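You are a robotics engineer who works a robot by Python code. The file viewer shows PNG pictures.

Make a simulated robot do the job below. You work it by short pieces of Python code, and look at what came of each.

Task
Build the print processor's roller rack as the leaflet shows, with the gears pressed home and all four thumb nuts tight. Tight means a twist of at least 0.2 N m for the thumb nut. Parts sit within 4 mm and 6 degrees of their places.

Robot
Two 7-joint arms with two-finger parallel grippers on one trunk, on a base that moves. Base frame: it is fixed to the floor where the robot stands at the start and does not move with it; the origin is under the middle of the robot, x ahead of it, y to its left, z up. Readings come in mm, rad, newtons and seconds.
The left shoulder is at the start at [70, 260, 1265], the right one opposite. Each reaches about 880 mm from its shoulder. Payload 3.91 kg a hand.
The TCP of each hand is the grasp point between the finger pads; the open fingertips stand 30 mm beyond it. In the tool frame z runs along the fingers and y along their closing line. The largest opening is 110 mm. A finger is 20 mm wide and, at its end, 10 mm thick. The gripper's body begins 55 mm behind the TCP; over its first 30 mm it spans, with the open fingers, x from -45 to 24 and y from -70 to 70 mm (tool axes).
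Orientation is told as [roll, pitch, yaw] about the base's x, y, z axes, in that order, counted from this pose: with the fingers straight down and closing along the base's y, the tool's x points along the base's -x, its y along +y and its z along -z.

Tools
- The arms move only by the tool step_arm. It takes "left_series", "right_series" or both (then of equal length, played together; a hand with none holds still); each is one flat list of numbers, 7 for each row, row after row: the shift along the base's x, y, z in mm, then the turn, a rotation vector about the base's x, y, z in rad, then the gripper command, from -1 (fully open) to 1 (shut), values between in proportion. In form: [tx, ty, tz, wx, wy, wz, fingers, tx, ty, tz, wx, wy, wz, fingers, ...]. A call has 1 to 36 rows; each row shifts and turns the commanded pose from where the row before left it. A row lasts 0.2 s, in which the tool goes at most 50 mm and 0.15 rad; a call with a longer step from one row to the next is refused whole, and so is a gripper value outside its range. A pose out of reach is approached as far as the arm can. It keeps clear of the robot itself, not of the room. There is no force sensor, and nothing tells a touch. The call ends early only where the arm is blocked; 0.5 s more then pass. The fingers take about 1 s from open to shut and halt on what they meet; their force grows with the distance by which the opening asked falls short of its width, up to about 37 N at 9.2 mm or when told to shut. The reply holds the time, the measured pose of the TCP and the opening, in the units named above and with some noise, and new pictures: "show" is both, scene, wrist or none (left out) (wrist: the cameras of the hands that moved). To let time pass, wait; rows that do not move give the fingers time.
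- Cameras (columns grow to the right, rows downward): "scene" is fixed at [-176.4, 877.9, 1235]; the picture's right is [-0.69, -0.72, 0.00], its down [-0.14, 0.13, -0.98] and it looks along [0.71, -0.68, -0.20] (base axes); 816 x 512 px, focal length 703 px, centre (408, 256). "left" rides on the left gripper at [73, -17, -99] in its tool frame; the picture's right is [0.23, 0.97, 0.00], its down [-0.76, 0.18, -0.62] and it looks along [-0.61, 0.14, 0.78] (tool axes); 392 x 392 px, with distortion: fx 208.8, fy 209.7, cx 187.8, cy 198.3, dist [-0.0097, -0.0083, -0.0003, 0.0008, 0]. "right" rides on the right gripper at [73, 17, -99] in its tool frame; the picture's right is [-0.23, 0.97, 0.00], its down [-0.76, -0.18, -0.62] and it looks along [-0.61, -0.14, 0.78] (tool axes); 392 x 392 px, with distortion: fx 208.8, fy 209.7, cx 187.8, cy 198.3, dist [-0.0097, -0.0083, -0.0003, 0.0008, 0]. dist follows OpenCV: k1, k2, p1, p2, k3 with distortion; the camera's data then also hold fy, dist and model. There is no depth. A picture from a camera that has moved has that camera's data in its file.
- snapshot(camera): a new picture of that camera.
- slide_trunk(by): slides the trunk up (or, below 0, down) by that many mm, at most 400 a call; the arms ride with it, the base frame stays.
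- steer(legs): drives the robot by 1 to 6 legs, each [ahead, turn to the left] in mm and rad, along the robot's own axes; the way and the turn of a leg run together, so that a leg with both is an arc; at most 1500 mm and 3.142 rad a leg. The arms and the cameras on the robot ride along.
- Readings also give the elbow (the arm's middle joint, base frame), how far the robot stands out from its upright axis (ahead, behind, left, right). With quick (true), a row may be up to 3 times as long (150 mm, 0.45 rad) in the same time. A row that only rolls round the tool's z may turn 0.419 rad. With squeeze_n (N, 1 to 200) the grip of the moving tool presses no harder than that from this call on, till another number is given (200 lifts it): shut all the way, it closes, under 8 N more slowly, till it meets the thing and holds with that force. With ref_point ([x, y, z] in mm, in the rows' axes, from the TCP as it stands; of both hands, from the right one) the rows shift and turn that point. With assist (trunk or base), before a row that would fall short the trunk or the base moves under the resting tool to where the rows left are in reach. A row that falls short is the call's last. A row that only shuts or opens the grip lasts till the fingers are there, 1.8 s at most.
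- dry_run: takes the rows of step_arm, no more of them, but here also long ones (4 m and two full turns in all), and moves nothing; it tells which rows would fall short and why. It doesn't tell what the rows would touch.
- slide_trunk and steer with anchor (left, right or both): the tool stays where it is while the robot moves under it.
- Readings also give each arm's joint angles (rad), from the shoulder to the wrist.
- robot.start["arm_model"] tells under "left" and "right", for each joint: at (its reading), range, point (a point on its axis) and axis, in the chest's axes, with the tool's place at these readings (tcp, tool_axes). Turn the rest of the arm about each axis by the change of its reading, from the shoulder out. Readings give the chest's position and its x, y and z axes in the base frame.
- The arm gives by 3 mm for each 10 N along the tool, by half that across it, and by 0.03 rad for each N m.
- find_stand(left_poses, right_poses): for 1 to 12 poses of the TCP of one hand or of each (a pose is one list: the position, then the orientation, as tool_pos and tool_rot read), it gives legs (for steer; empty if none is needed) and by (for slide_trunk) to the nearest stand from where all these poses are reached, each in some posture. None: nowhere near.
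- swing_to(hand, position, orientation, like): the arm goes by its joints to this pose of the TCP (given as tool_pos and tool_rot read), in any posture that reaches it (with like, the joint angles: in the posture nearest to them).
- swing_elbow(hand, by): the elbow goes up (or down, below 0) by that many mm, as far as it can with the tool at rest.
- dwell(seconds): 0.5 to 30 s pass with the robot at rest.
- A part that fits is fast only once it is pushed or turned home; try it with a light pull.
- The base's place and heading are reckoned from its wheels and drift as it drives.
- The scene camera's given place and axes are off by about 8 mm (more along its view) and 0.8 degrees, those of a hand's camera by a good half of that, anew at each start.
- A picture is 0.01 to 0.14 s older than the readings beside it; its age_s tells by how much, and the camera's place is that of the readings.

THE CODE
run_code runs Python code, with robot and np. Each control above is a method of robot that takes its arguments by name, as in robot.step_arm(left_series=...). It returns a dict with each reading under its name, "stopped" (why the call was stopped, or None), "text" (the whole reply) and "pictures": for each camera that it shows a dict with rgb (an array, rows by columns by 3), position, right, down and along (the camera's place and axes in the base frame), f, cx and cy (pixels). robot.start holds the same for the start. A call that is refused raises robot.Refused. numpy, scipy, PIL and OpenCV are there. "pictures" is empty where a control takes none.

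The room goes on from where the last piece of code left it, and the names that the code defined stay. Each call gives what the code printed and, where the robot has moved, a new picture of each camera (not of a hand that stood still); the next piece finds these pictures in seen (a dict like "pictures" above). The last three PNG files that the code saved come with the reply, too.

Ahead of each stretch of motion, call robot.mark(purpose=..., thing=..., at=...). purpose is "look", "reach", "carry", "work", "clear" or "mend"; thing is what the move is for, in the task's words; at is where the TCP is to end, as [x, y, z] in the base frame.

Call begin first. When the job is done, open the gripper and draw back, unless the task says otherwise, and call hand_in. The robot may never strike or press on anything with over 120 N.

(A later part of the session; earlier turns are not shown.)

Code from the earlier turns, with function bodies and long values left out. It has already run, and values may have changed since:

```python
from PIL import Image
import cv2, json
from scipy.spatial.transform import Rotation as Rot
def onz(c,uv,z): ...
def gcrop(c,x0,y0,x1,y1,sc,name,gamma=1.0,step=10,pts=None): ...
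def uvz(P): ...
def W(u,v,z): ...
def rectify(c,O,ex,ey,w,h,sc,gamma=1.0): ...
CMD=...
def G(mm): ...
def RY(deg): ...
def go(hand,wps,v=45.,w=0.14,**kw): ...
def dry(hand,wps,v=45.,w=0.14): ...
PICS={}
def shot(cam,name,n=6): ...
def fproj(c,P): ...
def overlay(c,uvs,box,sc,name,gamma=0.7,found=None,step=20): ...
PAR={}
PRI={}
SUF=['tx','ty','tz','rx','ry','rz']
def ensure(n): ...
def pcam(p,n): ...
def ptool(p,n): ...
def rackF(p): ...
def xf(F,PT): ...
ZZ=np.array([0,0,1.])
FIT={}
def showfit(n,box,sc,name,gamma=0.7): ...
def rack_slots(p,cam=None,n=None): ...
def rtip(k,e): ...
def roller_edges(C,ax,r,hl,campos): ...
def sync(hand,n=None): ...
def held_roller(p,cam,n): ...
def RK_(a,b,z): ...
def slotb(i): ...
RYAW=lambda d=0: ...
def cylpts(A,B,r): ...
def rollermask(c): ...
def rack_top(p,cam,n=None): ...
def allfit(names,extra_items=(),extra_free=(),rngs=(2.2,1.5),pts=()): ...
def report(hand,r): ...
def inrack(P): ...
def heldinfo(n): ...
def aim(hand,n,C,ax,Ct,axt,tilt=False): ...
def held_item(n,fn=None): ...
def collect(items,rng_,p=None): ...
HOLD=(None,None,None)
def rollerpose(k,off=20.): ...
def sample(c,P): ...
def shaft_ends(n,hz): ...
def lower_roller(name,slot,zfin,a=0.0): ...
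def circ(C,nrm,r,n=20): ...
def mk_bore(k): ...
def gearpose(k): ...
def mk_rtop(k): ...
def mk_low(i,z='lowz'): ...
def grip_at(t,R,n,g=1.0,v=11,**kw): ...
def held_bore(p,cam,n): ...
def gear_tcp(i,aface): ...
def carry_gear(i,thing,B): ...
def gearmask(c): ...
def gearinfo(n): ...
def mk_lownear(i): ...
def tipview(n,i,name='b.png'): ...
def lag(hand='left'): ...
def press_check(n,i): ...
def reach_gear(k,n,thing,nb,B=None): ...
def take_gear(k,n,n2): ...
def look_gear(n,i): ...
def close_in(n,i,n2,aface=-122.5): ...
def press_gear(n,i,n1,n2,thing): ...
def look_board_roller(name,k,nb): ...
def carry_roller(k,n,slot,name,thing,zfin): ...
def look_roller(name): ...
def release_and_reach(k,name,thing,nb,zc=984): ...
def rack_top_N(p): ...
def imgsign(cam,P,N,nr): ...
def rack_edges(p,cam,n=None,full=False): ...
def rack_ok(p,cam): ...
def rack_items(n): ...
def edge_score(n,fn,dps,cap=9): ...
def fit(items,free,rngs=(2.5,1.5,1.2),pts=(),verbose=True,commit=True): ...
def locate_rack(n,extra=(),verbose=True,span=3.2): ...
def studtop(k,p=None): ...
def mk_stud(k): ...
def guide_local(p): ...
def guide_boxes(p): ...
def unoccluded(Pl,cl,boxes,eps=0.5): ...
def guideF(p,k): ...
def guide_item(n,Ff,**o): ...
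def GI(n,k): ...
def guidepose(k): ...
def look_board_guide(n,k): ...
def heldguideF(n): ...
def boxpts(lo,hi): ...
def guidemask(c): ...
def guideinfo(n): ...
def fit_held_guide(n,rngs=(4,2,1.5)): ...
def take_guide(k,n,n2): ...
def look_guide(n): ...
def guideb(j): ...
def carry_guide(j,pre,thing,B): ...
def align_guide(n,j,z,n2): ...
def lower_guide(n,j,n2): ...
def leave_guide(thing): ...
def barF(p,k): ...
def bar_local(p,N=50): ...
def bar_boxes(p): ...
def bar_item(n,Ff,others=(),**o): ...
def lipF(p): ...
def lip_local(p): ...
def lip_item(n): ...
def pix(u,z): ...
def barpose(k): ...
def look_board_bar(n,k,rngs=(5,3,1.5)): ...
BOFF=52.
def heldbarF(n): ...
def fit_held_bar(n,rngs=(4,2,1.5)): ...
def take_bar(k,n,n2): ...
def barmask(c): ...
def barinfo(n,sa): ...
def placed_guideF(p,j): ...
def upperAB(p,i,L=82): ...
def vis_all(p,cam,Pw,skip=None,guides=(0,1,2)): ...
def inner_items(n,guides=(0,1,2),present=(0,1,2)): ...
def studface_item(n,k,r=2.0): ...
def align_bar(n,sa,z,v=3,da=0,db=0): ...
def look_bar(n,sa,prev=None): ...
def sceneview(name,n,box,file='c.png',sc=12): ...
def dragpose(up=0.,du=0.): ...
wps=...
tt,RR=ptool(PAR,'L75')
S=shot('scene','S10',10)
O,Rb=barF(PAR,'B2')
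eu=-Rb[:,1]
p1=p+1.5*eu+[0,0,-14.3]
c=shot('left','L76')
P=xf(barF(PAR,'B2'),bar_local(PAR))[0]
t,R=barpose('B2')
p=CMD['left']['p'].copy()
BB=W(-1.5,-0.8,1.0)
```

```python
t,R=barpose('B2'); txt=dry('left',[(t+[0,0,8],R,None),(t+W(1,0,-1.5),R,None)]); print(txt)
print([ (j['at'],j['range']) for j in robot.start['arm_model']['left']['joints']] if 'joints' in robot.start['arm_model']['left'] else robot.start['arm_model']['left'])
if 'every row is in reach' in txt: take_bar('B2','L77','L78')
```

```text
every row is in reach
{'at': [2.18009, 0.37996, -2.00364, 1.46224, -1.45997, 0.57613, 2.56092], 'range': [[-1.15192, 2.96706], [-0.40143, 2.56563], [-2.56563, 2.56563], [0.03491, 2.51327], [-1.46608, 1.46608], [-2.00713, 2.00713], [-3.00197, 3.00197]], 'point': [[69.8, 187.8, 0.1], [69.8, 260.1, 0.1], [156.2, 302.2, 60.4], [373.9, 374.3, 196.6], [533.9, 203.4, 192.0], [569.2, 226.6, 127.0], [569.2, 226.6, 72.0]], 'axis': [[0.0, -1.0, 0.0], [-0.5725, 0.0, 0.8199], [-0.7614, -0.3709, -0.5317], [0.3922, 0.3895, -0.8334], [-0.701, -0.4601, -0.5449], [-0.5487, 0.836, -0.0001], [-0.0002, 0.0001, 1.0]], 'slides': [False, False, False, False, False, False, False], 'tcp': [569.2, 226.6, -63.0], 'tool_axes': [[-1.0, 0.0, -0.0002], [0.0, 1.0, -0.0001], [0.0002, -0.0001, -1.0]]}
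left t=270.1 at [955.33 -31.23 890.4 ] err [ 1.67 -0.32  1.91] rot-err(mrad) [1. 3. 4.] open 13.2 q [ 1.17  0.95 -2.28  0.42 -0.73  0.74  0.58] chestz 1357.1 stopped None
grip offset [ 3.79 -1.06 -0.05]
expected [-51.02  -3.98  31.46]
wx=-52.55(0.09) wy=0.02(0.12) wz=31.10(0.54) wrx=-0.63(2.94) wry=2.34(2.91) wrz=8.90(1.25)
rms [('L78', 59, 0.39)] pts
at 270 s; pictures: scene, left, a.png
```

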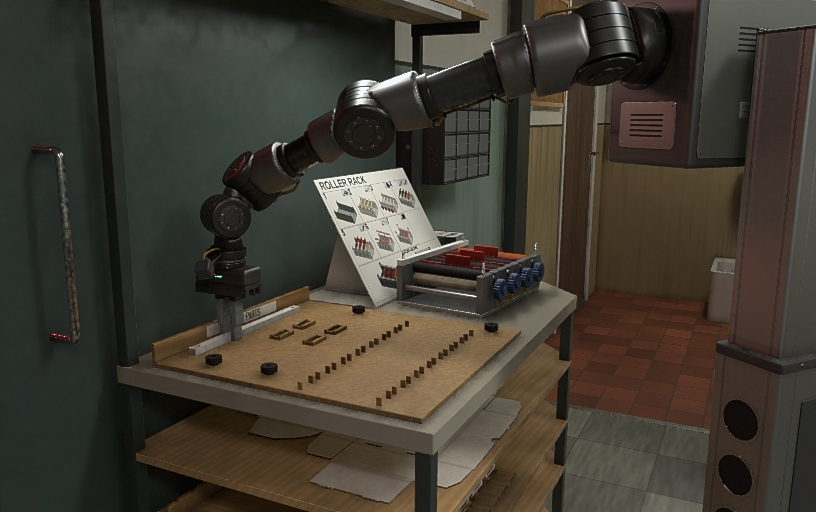

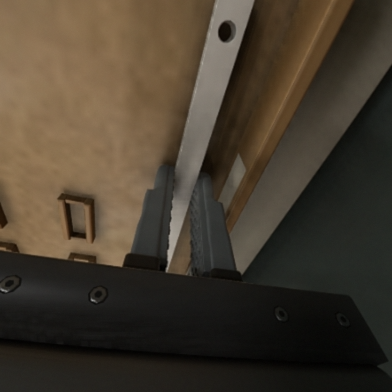

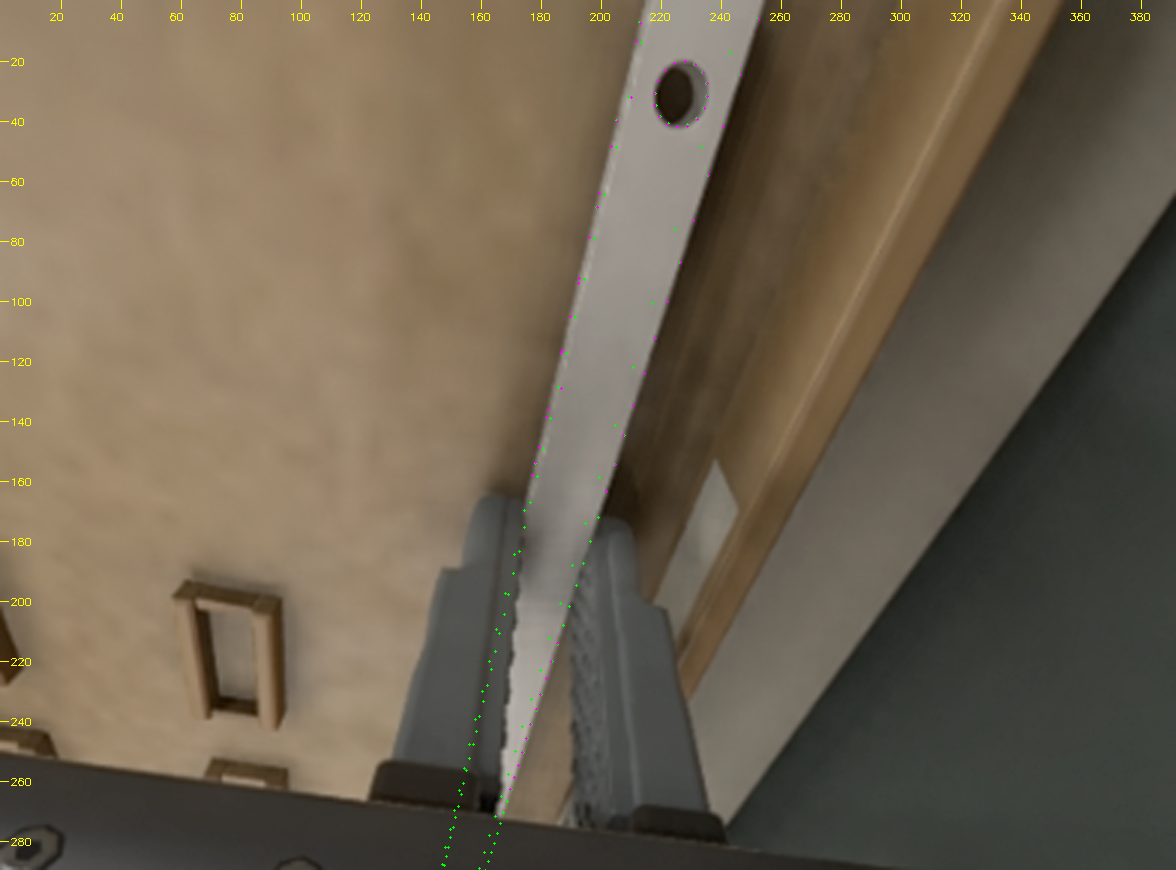

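```python
robot.mark(purpose='carry',thing='second tie bar',at=list(RK_(-94.8,52.5,0.85+31.3)))
p=CMD['left']['p'].copy()
BB=W(-1.5,0.5,0.8)
a=-PAR['sa']; b=-PAR['wx']; z=PAR['wz']
wps=[(p+W(-1,0,7),None,None,7),(p+W(-12,0,42),None,None,18),(W(860,-110,1008),RYAW(93),None),(W(740,-290,1016),RYAW(90),None),(RK_(a+10,b+12,z+44)-BB,None,None),(RK_(a,b,z+40)-BB,None,None,10),(RK_(a,b,z+32)-BB,None,None,4),HOLD]
txt=dry('left',wps); print(txt); assert 'every row' in txt
go('left',wps)
PRI['wry']=(1,3); PRI['wrz']=(0,5); PAR['wrz']=2
c=shot('left','L79'); ensure('L79'); fit_held_bar('L79',(4,2,1.5))
look_bar('L79',-1); sceneview('S11','L79',(465,220,565,290))
```

```text
every row is in reach
left t=275.3 at [ 604.29 -470.88 1001.5 ] err [-1.45  0.88  2.46] rot-err(mrad) [4. 3. 3.] open 13.2 q [ 1.56  0.5  -1.96  2.12 -1.23 -0.21  2.14] chestz 1362.0 stopped None
wx=-52.60(0.10) wy=0.05(0.11) wz=31.26(0.52) wrx=0.11(2.93) wry=1.66(2.93) wrz=4.37(1.25)
rms [('L79', 59, 0.39)] pts 
wx=-52.61(0.10) wy=0.04(0.12) wz=31.24(0.53) wrx=0.08(2.93) wry=1.64(2.93) wrz=4.42(1.26)
rms [('L79', 58, 0.4)] pts 
stud search 389 -2.0 -2.2
L79_tx=-0.75(0.15) L79_ty=0.02(0.11) L79_tz=0.33(0.24) L79_rx=2.17(1.12) L79_ry=1.30(1.11) L79_rz=2.22(0.78)
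rms [('L79', 66, 0.95), ('L79', 51, 0.39), ('L79', 28, 0.13), ('L79', 100, 0.77), ('L79', 54, 0.47), ('L79', 28, 0.48), ('L79', 6, 0.86)] pts 
hole - stud top: seen end [-0.89  0.54  7.13] hidden end [-0.62  0.45  5.13]
at 275 s; pictures: scene, left, a.png, b.png, c.png
```

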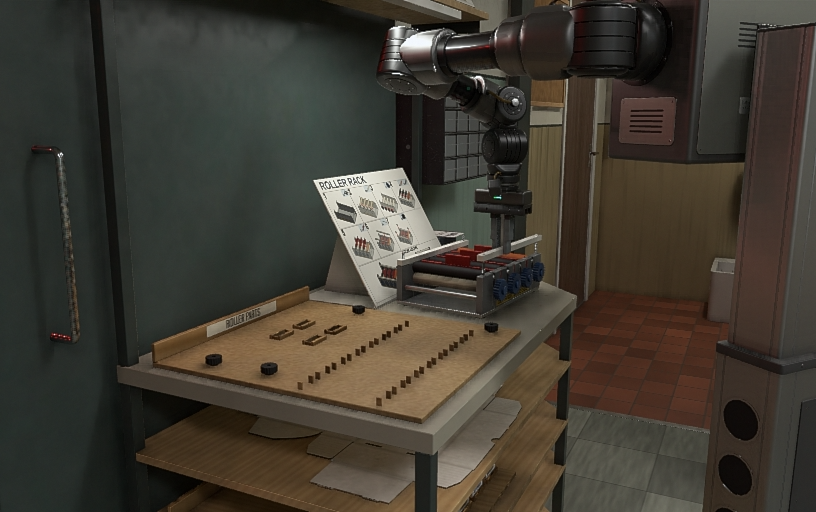

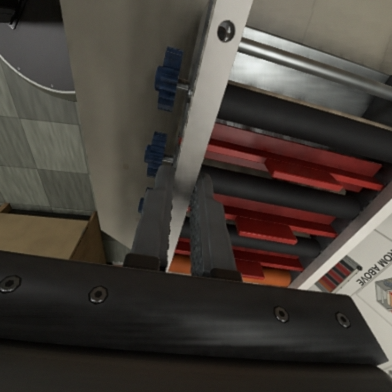

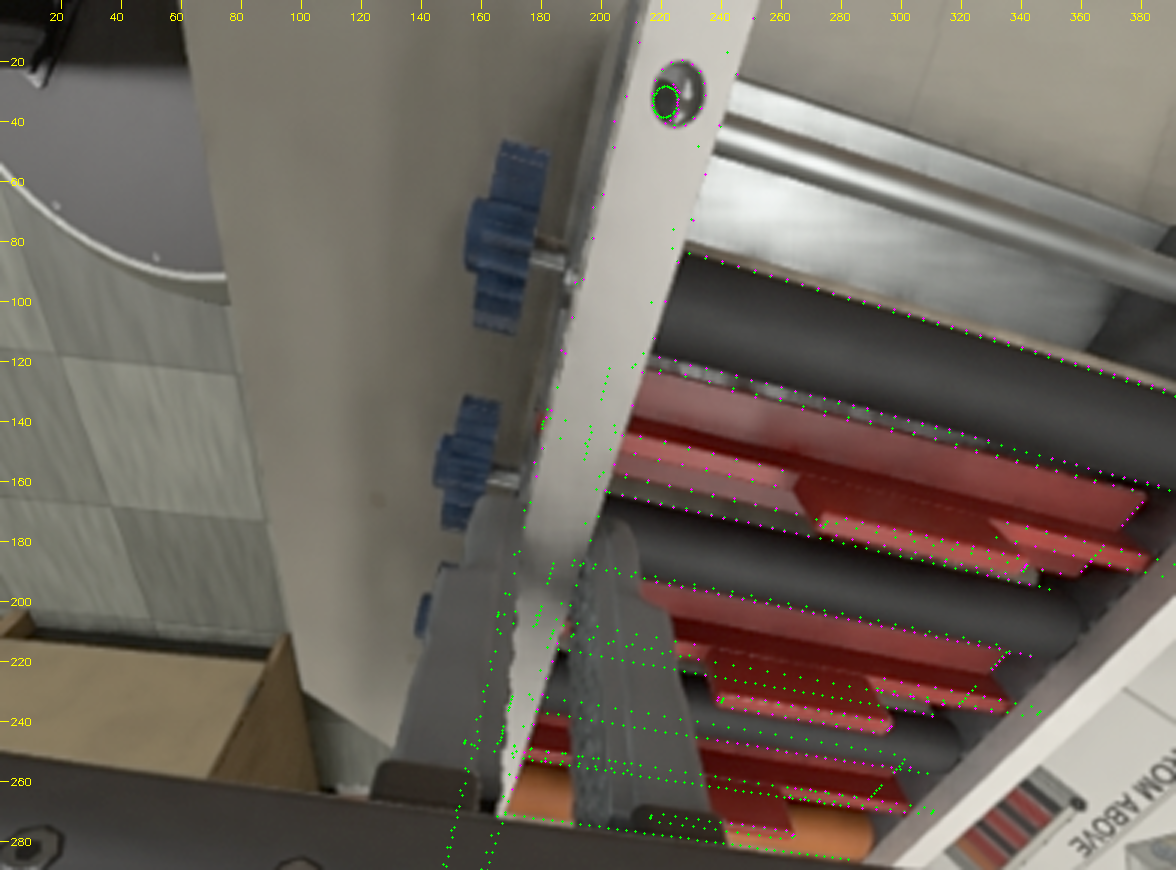

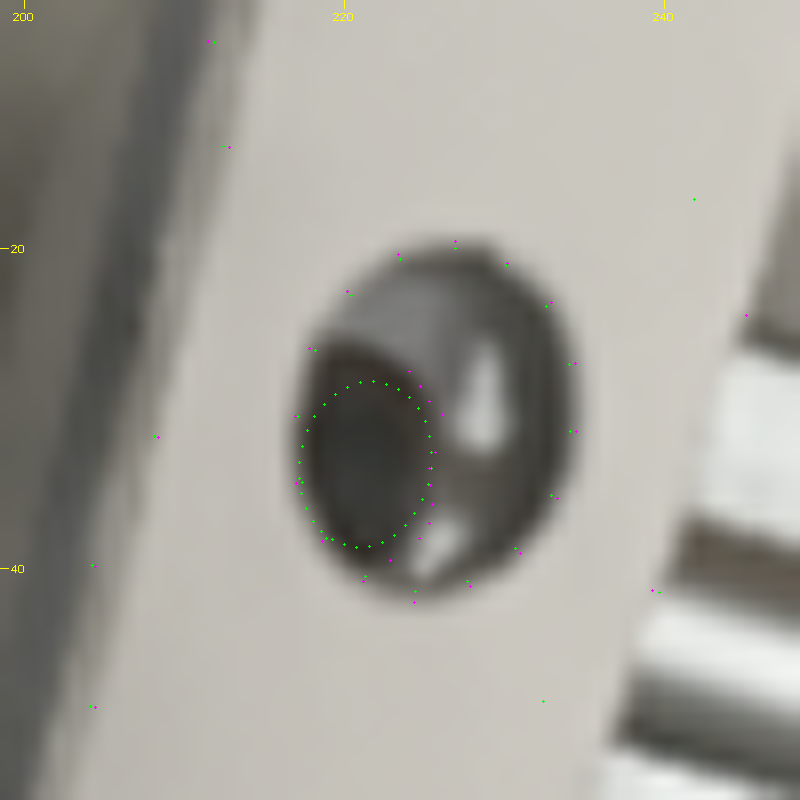

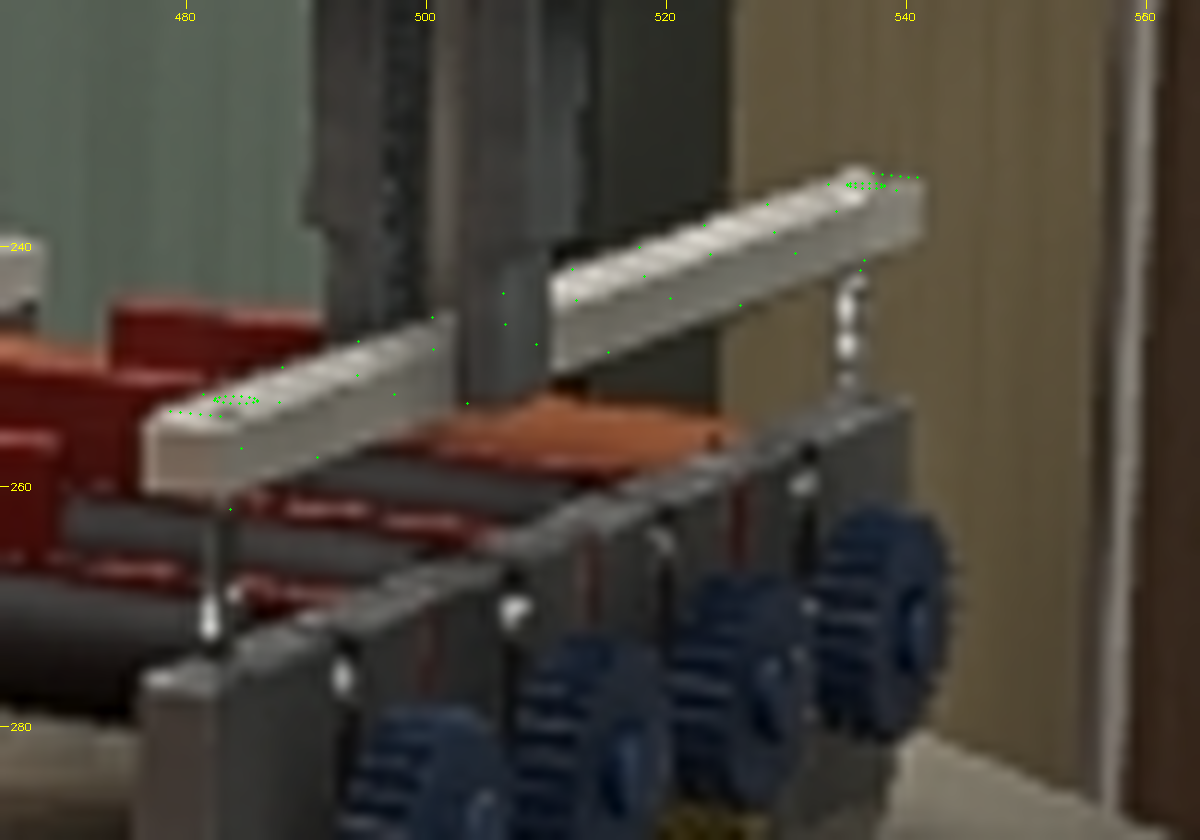

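```python
def studrim_item(n,k,r=2.95,dz=0.0):
    fn=lambda p,cam,n_=None: circ(studtop(k,p)+[0,0,dz],ZZ,r,40)
    def ok(p,cam):
        O,R=heldbarF(n)(p); P=fn(p,cam)[0]; cl=(cam['position']-O)@R; Pl=(P-O)@R; good=np.ones(len(P),bool)
        for z in(0,p['bH']):
            t=(z-Pl[:,2])/(cl[2]-Pl[:,2]); Q=Pl+t[:,None]*(cl-Pl); good&=(np.hypot(Q[:,0]-p['bP'],Q[:,1])<p['bR']-0.15)|(t<0)
        return good
    return (n,fn,dict(minG=4,ok=ok,nomask=True,sig=0.3))
n='L79'; cam=pcam(PAR,n); Q=onz(cam,np.array([219.5,33.2]),studtop('NL')[2]); d=studtop('NL')-Q; print(d@rackF(PAR)[1])
PAR[n+'_tx']+=d[0]; PAR[n+'_ty']+=d[1]
fit(inner_items(n)+[studrim_item(n,'NL')],[n+'*'],rngs=(1.5,1.2)); barinfo(n,-1); showfit(n,(206,10,246,50),22,'b.png',0.5)
gcrop(PICS[n],206,10,246,50,22,'a.png',0.4,5)
```

```text
[0.8  0.03 0.  ]
L79_tx=-0.07(0.10) L79_ty=0.17(0.08) L79_tz=-0.08(0.18) L79_rx=0.48(1.09) L79_ry=1.92(1.02) L79_rz=-0.60(0.59)
rms [('L79', 67, 0.39), ('L79', 50, 0.46), ('L79', 28, 0.15), ('L79', 101, 0.61), ('L79', 57, 0.51), ('L79', 28, 0.55), ('L79', 17, 0.75)] pts 
hole - stud top: seen end [0.01 0.48 6.59] hidden end [-0.48  0.39  4.99]
at 275 s; pictures: b.png, a.png
```

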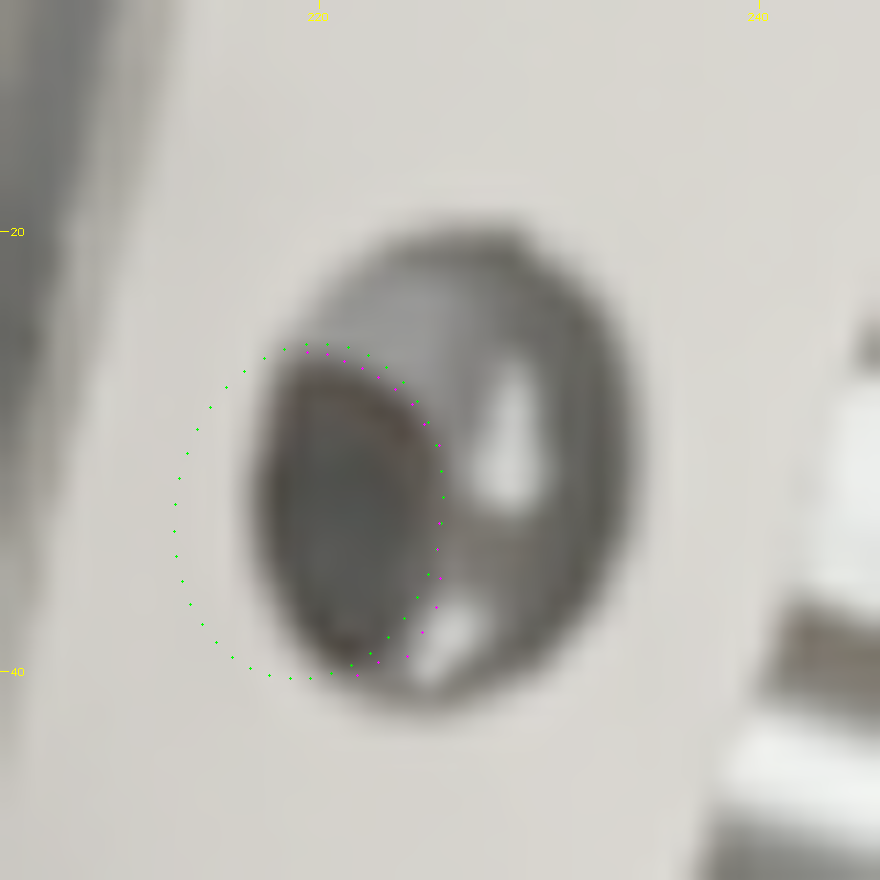

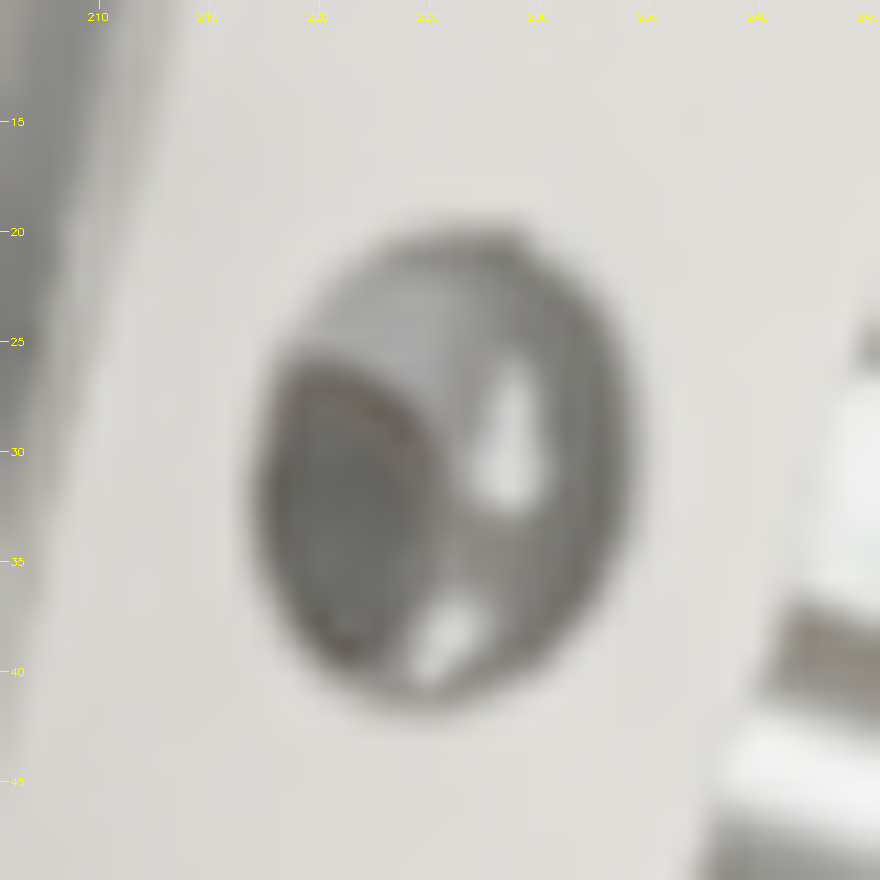

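```python
def look_bar2(n,sa,prev):
    k='FL' if sa>0 else 'NL'
    c=shot('left',n); ensure(n); fit_held_bar(n,(2,1.5)); D=FIT['D']; barmask(c)
    for s in SUF[:3]: PRI[n+'_'+s]=(0,1.0)
    for s in SUF: PAR[n+'_'+s]=PAR[prev+'_'+s]
    fit(inner_items(n),[n+'*'],rngs=(2.5,1.5)); barinfo(n,sa)
    fit(inner_items(n)+[studrim_item(n,k)],[n+'*'],rngs=(1.8,1.2)); FIT['D']+=D; barinfo(n,sa); showfit(n,(206,10,246,50),22,'b.png',0.5); gcrop(PICS[n],206,10,246,50,22,'a.png',0.4,5)
align_bar('L79',-1,2.5,v=2); look_bar2('L80',-1,'L79'); sceneview('S12','L80',(465,220,565,290))
```

```text
hole - stud top: seen end [0.01 0.48 6.59] hidden end [-0.48  0.39  4.99]
left t=275.9 at [ 605.52 -471.32  997.3 ] err [-0.32  0.88  1.54] rot-err(mrad) [4. 3. 1.] open 13.2 q [ 1.55  0.5  -1.97  2.11 -1.23 -0.21  2.13] chestz 1362.0 stopped None
wx=-52.61(0.10) wy=0.05(0.12) wz=31.19(0.52) wrx=0.17(2.92) wry=1.76(2.93) wrz=4.32(1.25)
rms [('L80', 57, 0.35)] pts 
L80_tx=0.43(0.23) L80_ty=0.27(0.12) L80_tz=0.60(0.20) L80_rx=0.42(1.14) L80_ry=1.12(1.14) L80_rz=-0.01(0.83)
rms [('L80', 63, 0.14), ('L80', 51, 0.39), ('L80', 29, 0.23), ('L80', 100, 0.53), ('L80', 57, 0.58), ('L80', 23, 0.84)] pts 
hole - stud top: seen end [ 1.56 -0.49  3.6 ] hidden end [ 1.15 -0.58  2.3 ]
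L80_tx=0.45(0.08) L80_ty=0.32(0.08) L80_tz=0.64(0.18) L80_rx=0.29(1.09) L80_ry=1.41(1.02) L80_rz=-0.37(0.60)
rms [('L80', 63, 0.13), ('L80', 51, 0.38), ('L80', 28, 0.21), ('L80', 97, 0.5), ('L80', 57, 0.57), ('L80', 23, 0.85), ('L80', 13, 0.5)] pts 
hole - stud top: seen end [ 1.61 -0.45  3.63] hidden end [ 1.1  -0.54  2.35]
at 276 s; pictures: scene, left, b.png, a.png, c.png
```

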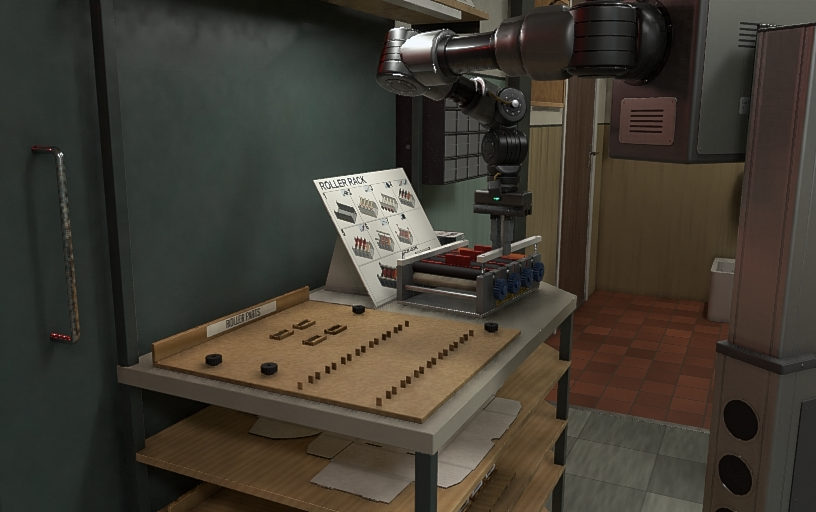

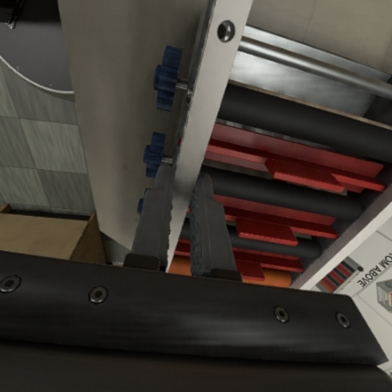

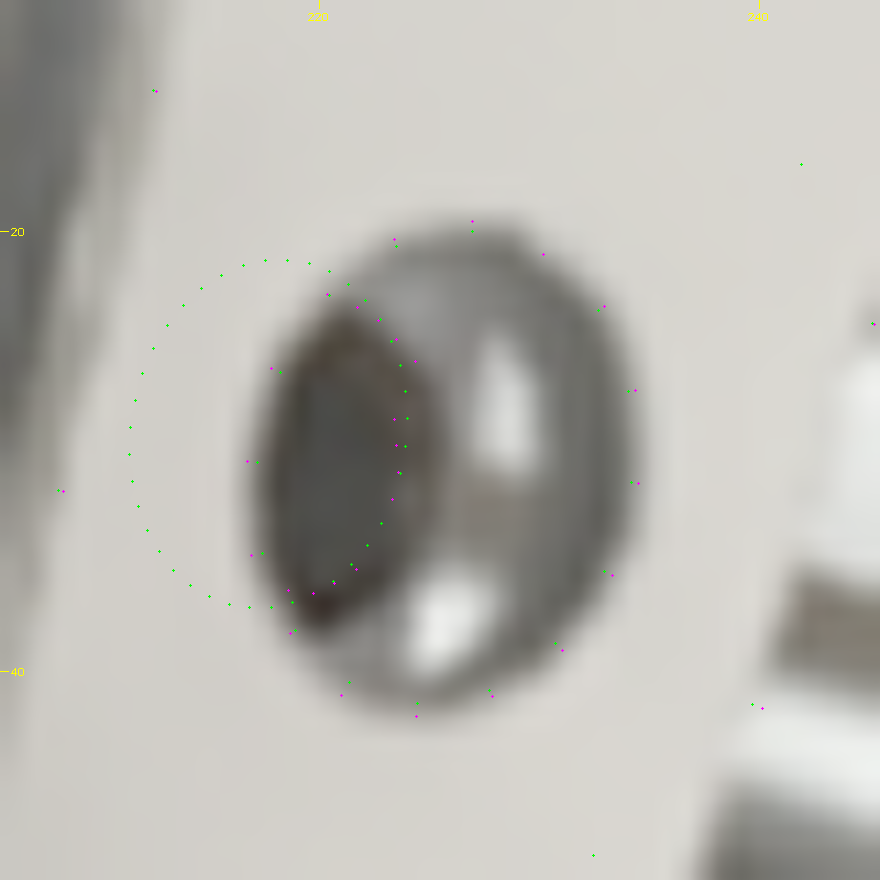

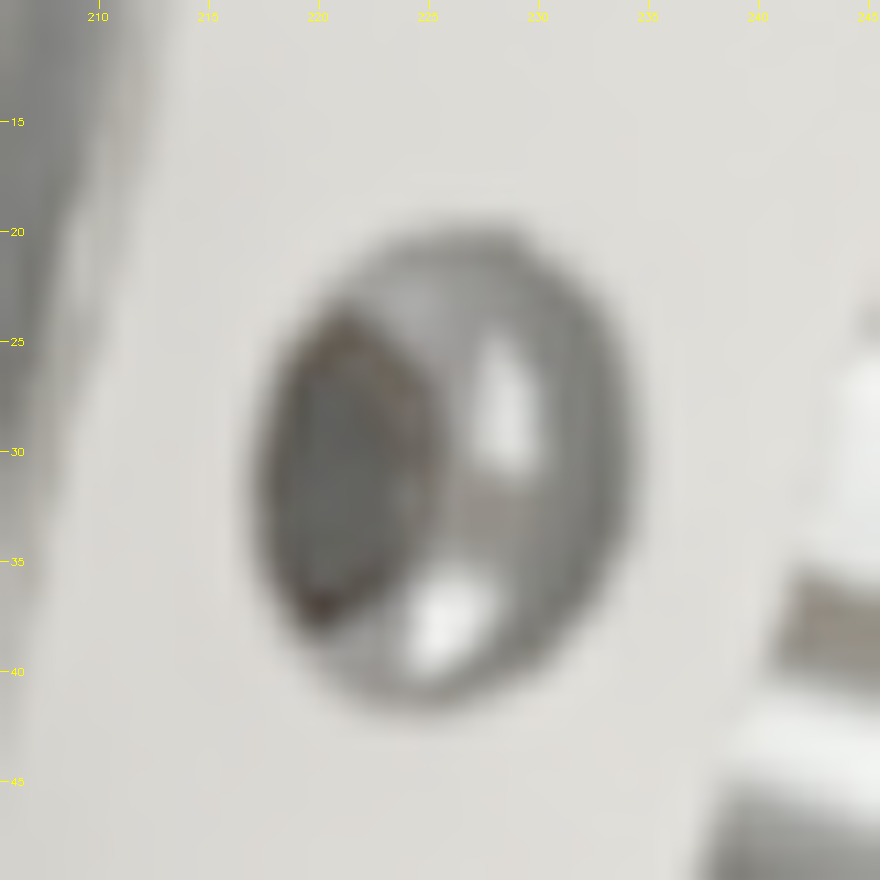

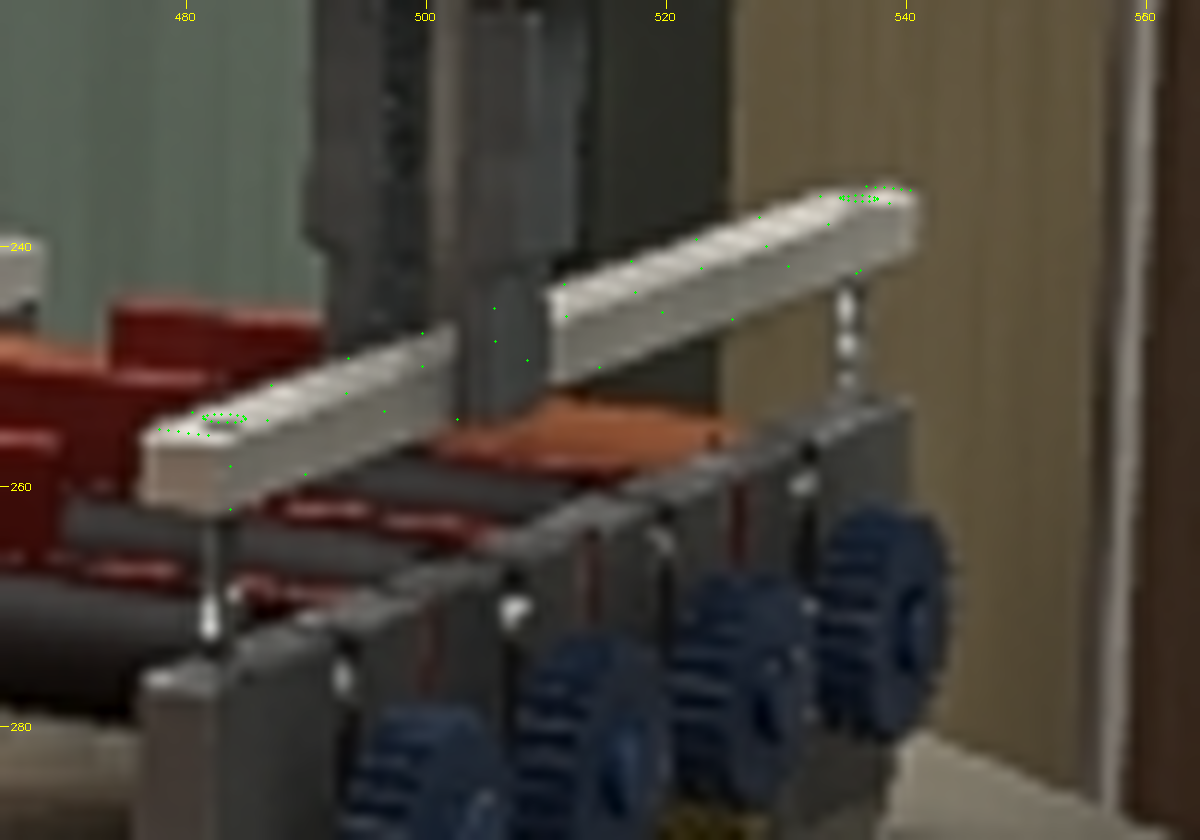

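```python
n='L80'; cam=pcam(PAR,n); Q=onz(cam,np.array([219.3,30.5]),studtop('NL')[2]); d=studtop('NL')-Q; print(d@rackF(PAR)[1])
PAR[n+'_tx']+=d[0]; PAR[n+'_ty']+=d[1]
fit(inner_items(n)+[studrim_item(n,'NL'),studrim_item(n,'NL',2.0,0.95)],[n+'*'],rngs=(0.9,0.9)); barinfo(n,-1); showfit(n,(206,10,246,50),22,'b.png',0.5)
cam=pcam(PAR,n); O,R=heldbarF(n)(PAR); H=O+134.7*R[:,0]
def topview(n,H,z,file=None,g=0.5):
    Rr=rackF(PAR)[1]; O0=np.array([H[0],H[1],z])-6*Rr[:,0]+6*Rr[:,1]
    a=rectify(pcam(PAR,n),O0,Rr[:,0],-Rr[:,1],12,12,50,g).copy()
    for r in(2,3): cv2.circle(a,(300,300),r*50,(0,255,0),1)
    return a
Image.fromarray(np.hstack([topview(m,(lambda F:F[0]+134.7*F[1][:,0])(heldbarF(m)(PAR)),studtop('NL')[2]+0.5) for m in('L79','L80')])).save('a.png')
```

```text
[-0.87  0.23  0.  ]
L80_tx=-0.54(0.08) L80_ty=0.34(0.07) L80_tz=1.06(0.18) L80_rx=0.91(1.10) L80_ry=1.24(1.01) L80_rz=-1.16(0.58)
rms [('L80', 63, 0.37), ('L80', 52, 0.46), ('L80', 27, 0.17), ('L80', 94, 0.58), ('L80', 54, 0.44), ('L80', 23, 0.71), ('L80', 13, 0.44), ('L80', 11, 0.25)] pts 
hole - stud top: seen end [ 0.73 -0.18  4.1 ] hidden end [ 0.01 -0.27  2.67]
at 276 s; pictures: b.png, a.png
```

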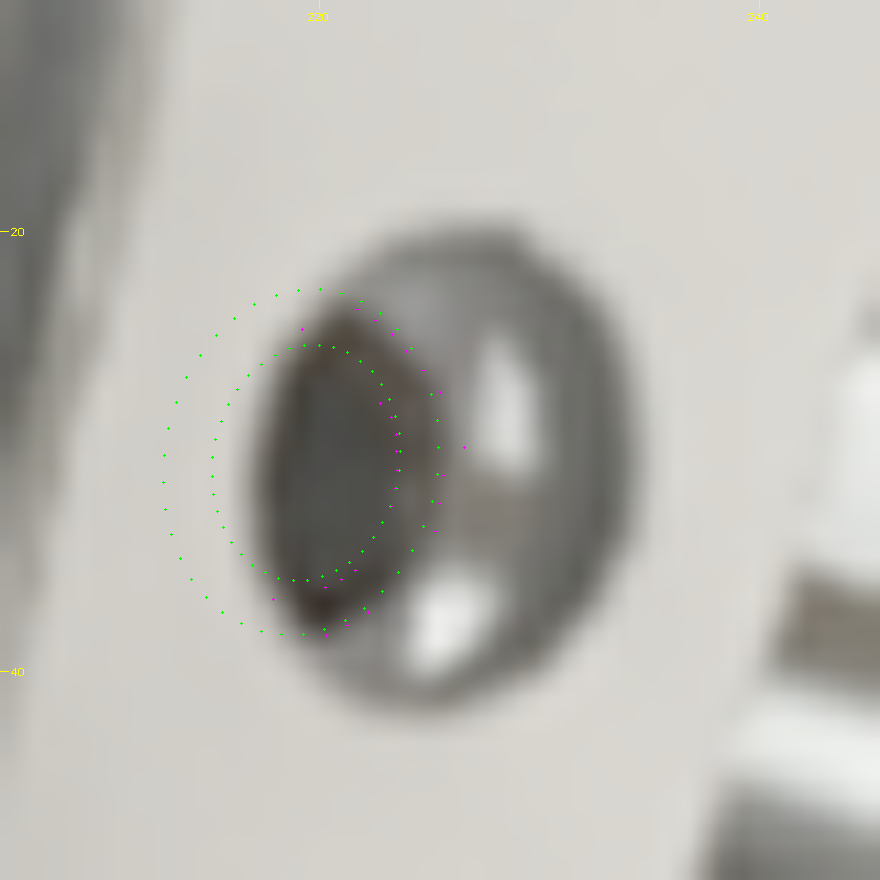

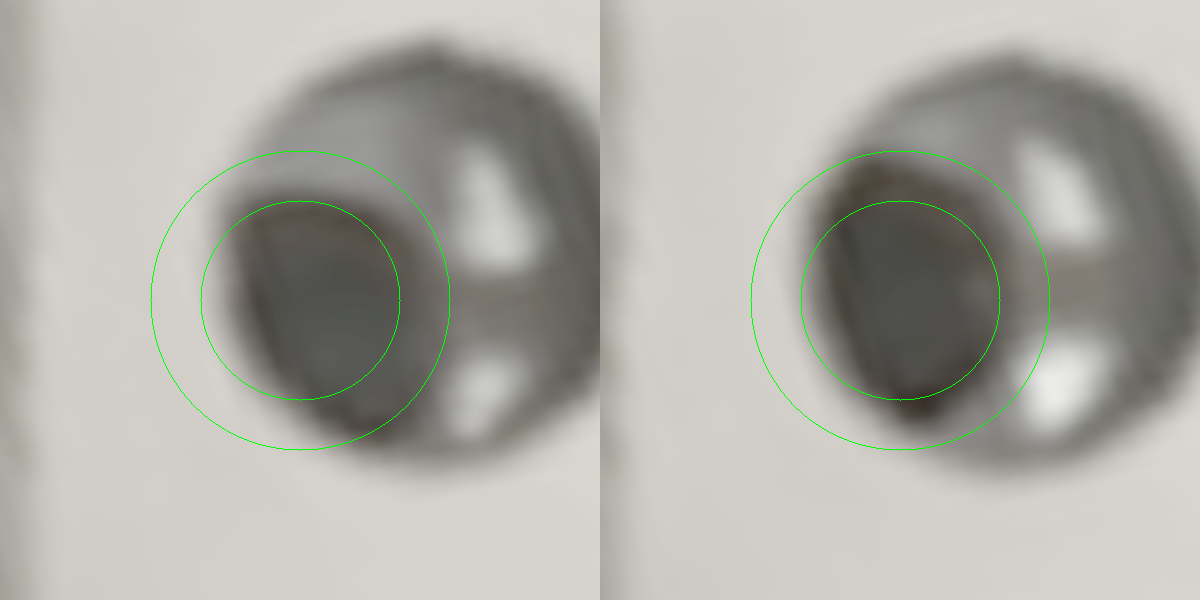

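```python
C,ax=barinfo('L80',-1); l0=lag()
p1,R1_=aim('left','L80',C,ax,RK_(-PAR['sa']-0.2,0,26.5),rackF(PAR)[1][:,1])
go('left',[(p1+[0,0,1.8],R1_,None,2),(p1+[0,0,-5.5],None,None,2),HOLD]); print('lag',l0,lag())
PRI['wry']=(1.7,20); look_bar2('L81',-1,'L80'); sceneview('S13','L81',(465,220,565,290))
```

```text
hole - stud top: seen end [ 0.73 -0.18  4.1 ] hidden end [ 0.01 -0.27  2.67]
left t=277.2 at [ 604.17 -470.62  987.  ] err [-0.98  1.29  0.13] rot-err(mrad) [ 5.  0. -2.] open 13.2 q [ 1.53  0.49 -1.97  2.1  -1.22 -0.23  2.13] chestz 1362.0 stopped None
lag [-0.41  0.84  1.54] [-1.11  1.18  0.13]
wx=-52.50(0.14) wy=0.07(0.12) wz=31.27(0.57) wrx=-0.28(2.93) wry=15.35(10.91) wrz=1.79(2.07)
rms [('L81', 58, 0.24)] pts 
L81_tx=0.87(0.24) L81_ty=-0.28(0.12) L81_tz=0.47(0.19) L81_rx=-0.21(1.12) L81_ry=1.78(1.14) L81_rz=0.66(0.85)
rms [('L81', 61, 0.19), ('L81', 46, 0.37), ('L81', 29, 0.21), ('L81', 98, 0.57), ('L81', 57, 0.65), ('L81', 22, 0.57)] pts 
hole - stud top: seen end [-0.18  0.02 -5.11] hidden end [  0.32  -0.02 -10.31]
L81_tx=0.94(0.07) L81_ty=-0.28(0.06) L81_tz=0.46(0.16) L81_rx=-0.29(1.08) L81_ry=1.75(0.98) L81_rz=0.72(0.57)
rms [('L81', 60, 0.18), ('L81', 46, 0.38), ('L81', 28, 0.23), ('L81', 98, 0.55), ('L81', 57, 0.68), ('L81', 22, 0.57), ('L81', 23, 0.64)] pts 
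hole - stud top: seen end [-0.12  0.   -5.13] hidden end [  0.4   -0.04 -10.31]
at 277 s; pictures: scene, left, b.png, a.png, c.png
```

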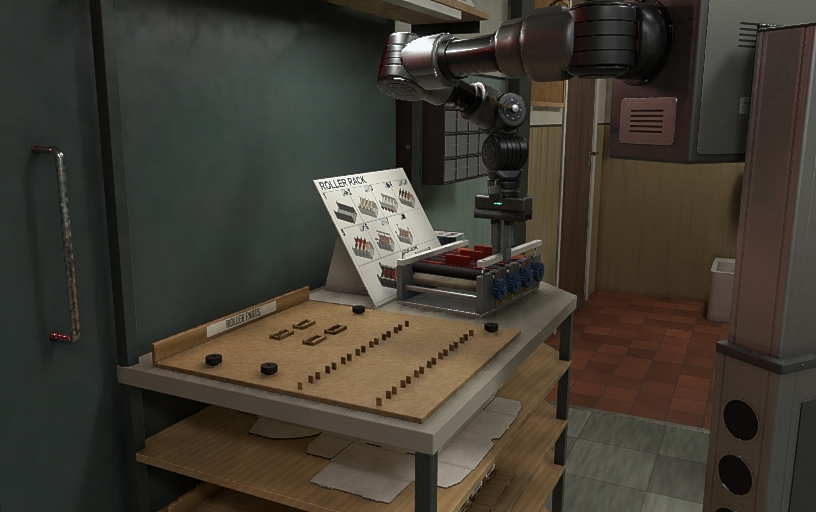

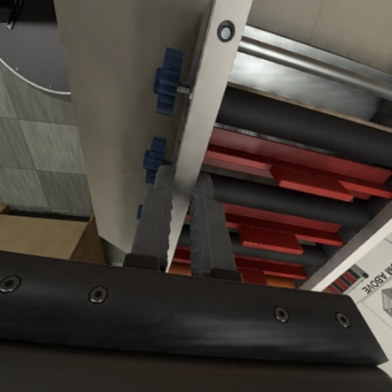

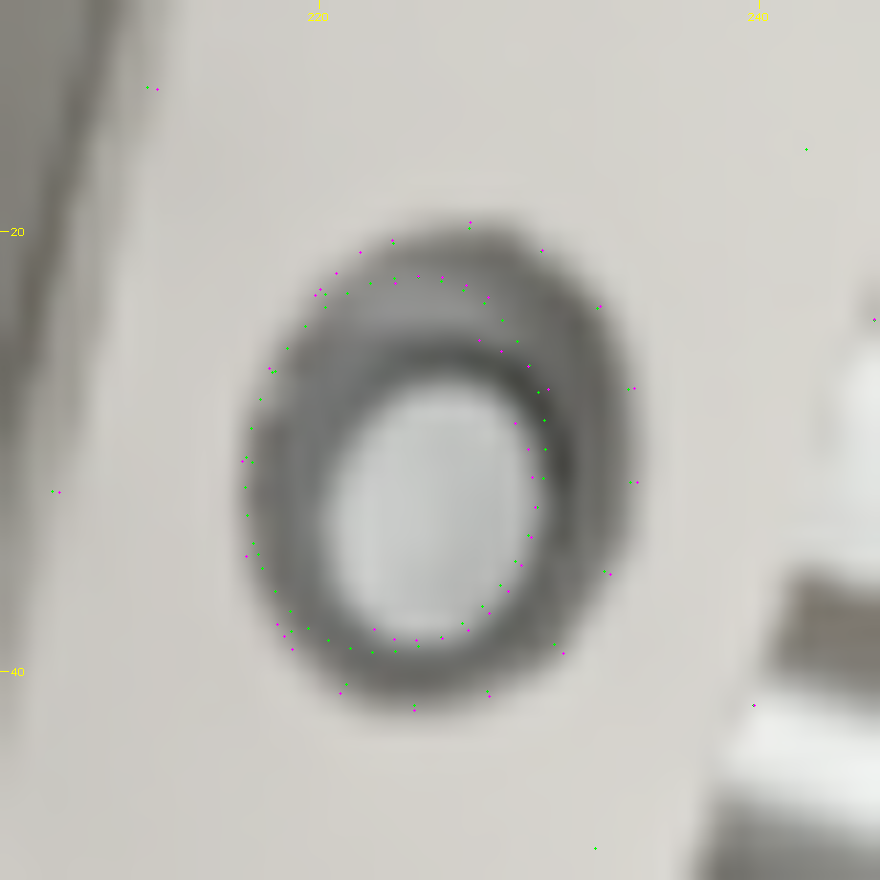

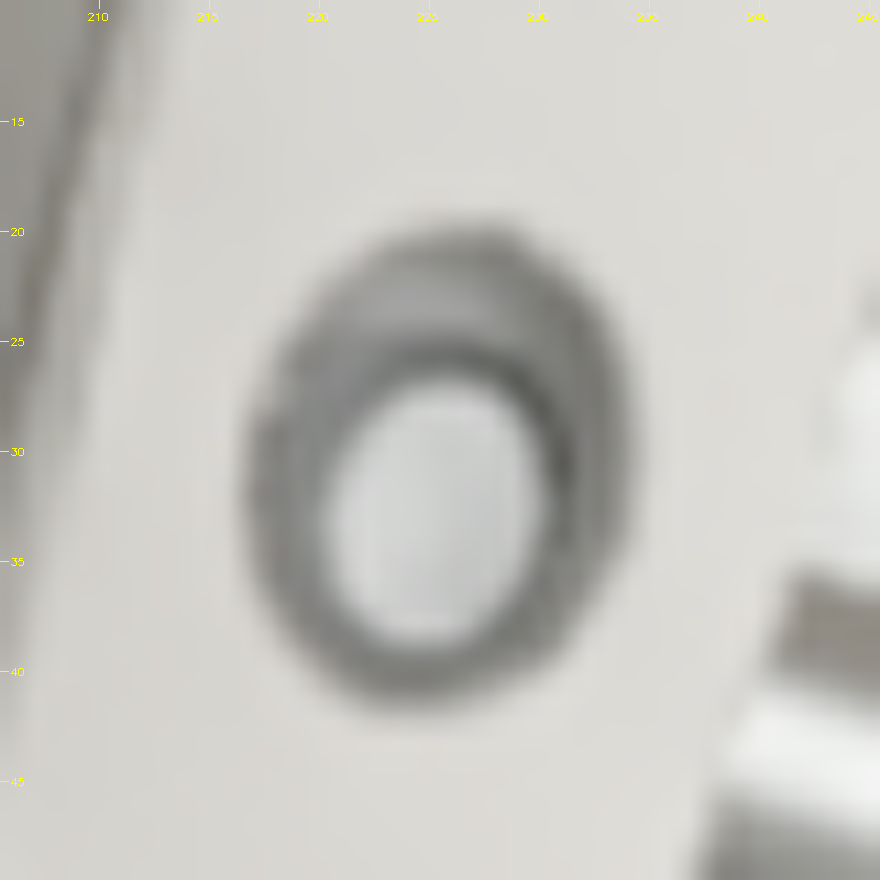

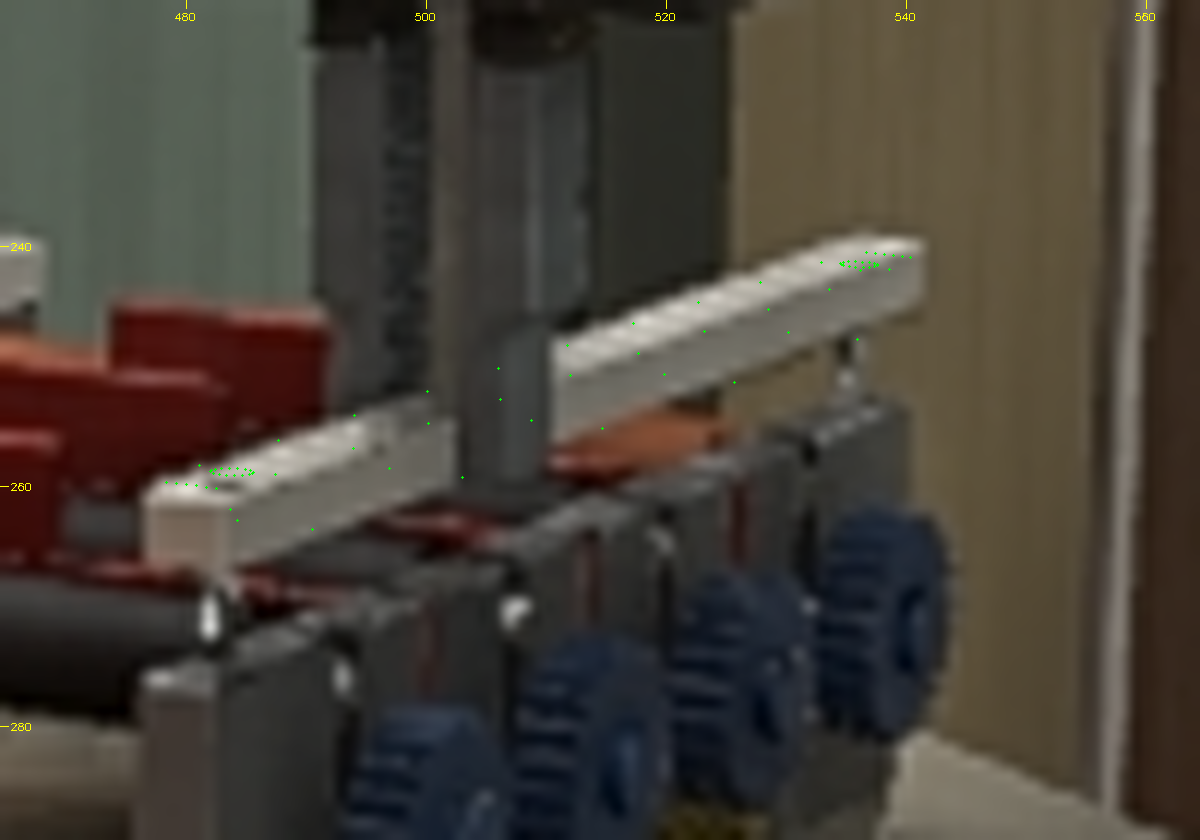

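```python
p=CMD['left']['p'].copy(); l0=lag(); Rr=rackF(PAR)[1]; d=Rr@np.array([0.3,-0.6,0])
go('left',[(p+[0,0,-16.5]+d,None,None,4.2),(p+[0,0,-21.2]+d,None,None,2.4),HOLD]); print('lag',l0,lag())
c=shot('left','L82'); ensure('L82')
S=shot('scene','S14',10); gcrop(S,385,215,555,315,8,'c.png',0.8,20)
gcrop(S,195,340,295,390,14,'a.png',0.55,10); gcrop(S,470,305,520,345,24,'b.png',0.55,10)
```

```text
left t=278.8 at [ 604.82 -471.18  968.5 ] err [-0.57  1.36  2.83] rot-err(mrad) [ 1. -1. -2.] open 13.2 q [ 1.49  0.49 -1.98  2.06 -1.2  -0.27  2.09] chestz 1362.4 stopped None
lag [-1.11  1.18  0.13] [-0.7   1.29  2.83]
at 279 s; pictures: scene, left, c.png, a.png, b.png
```

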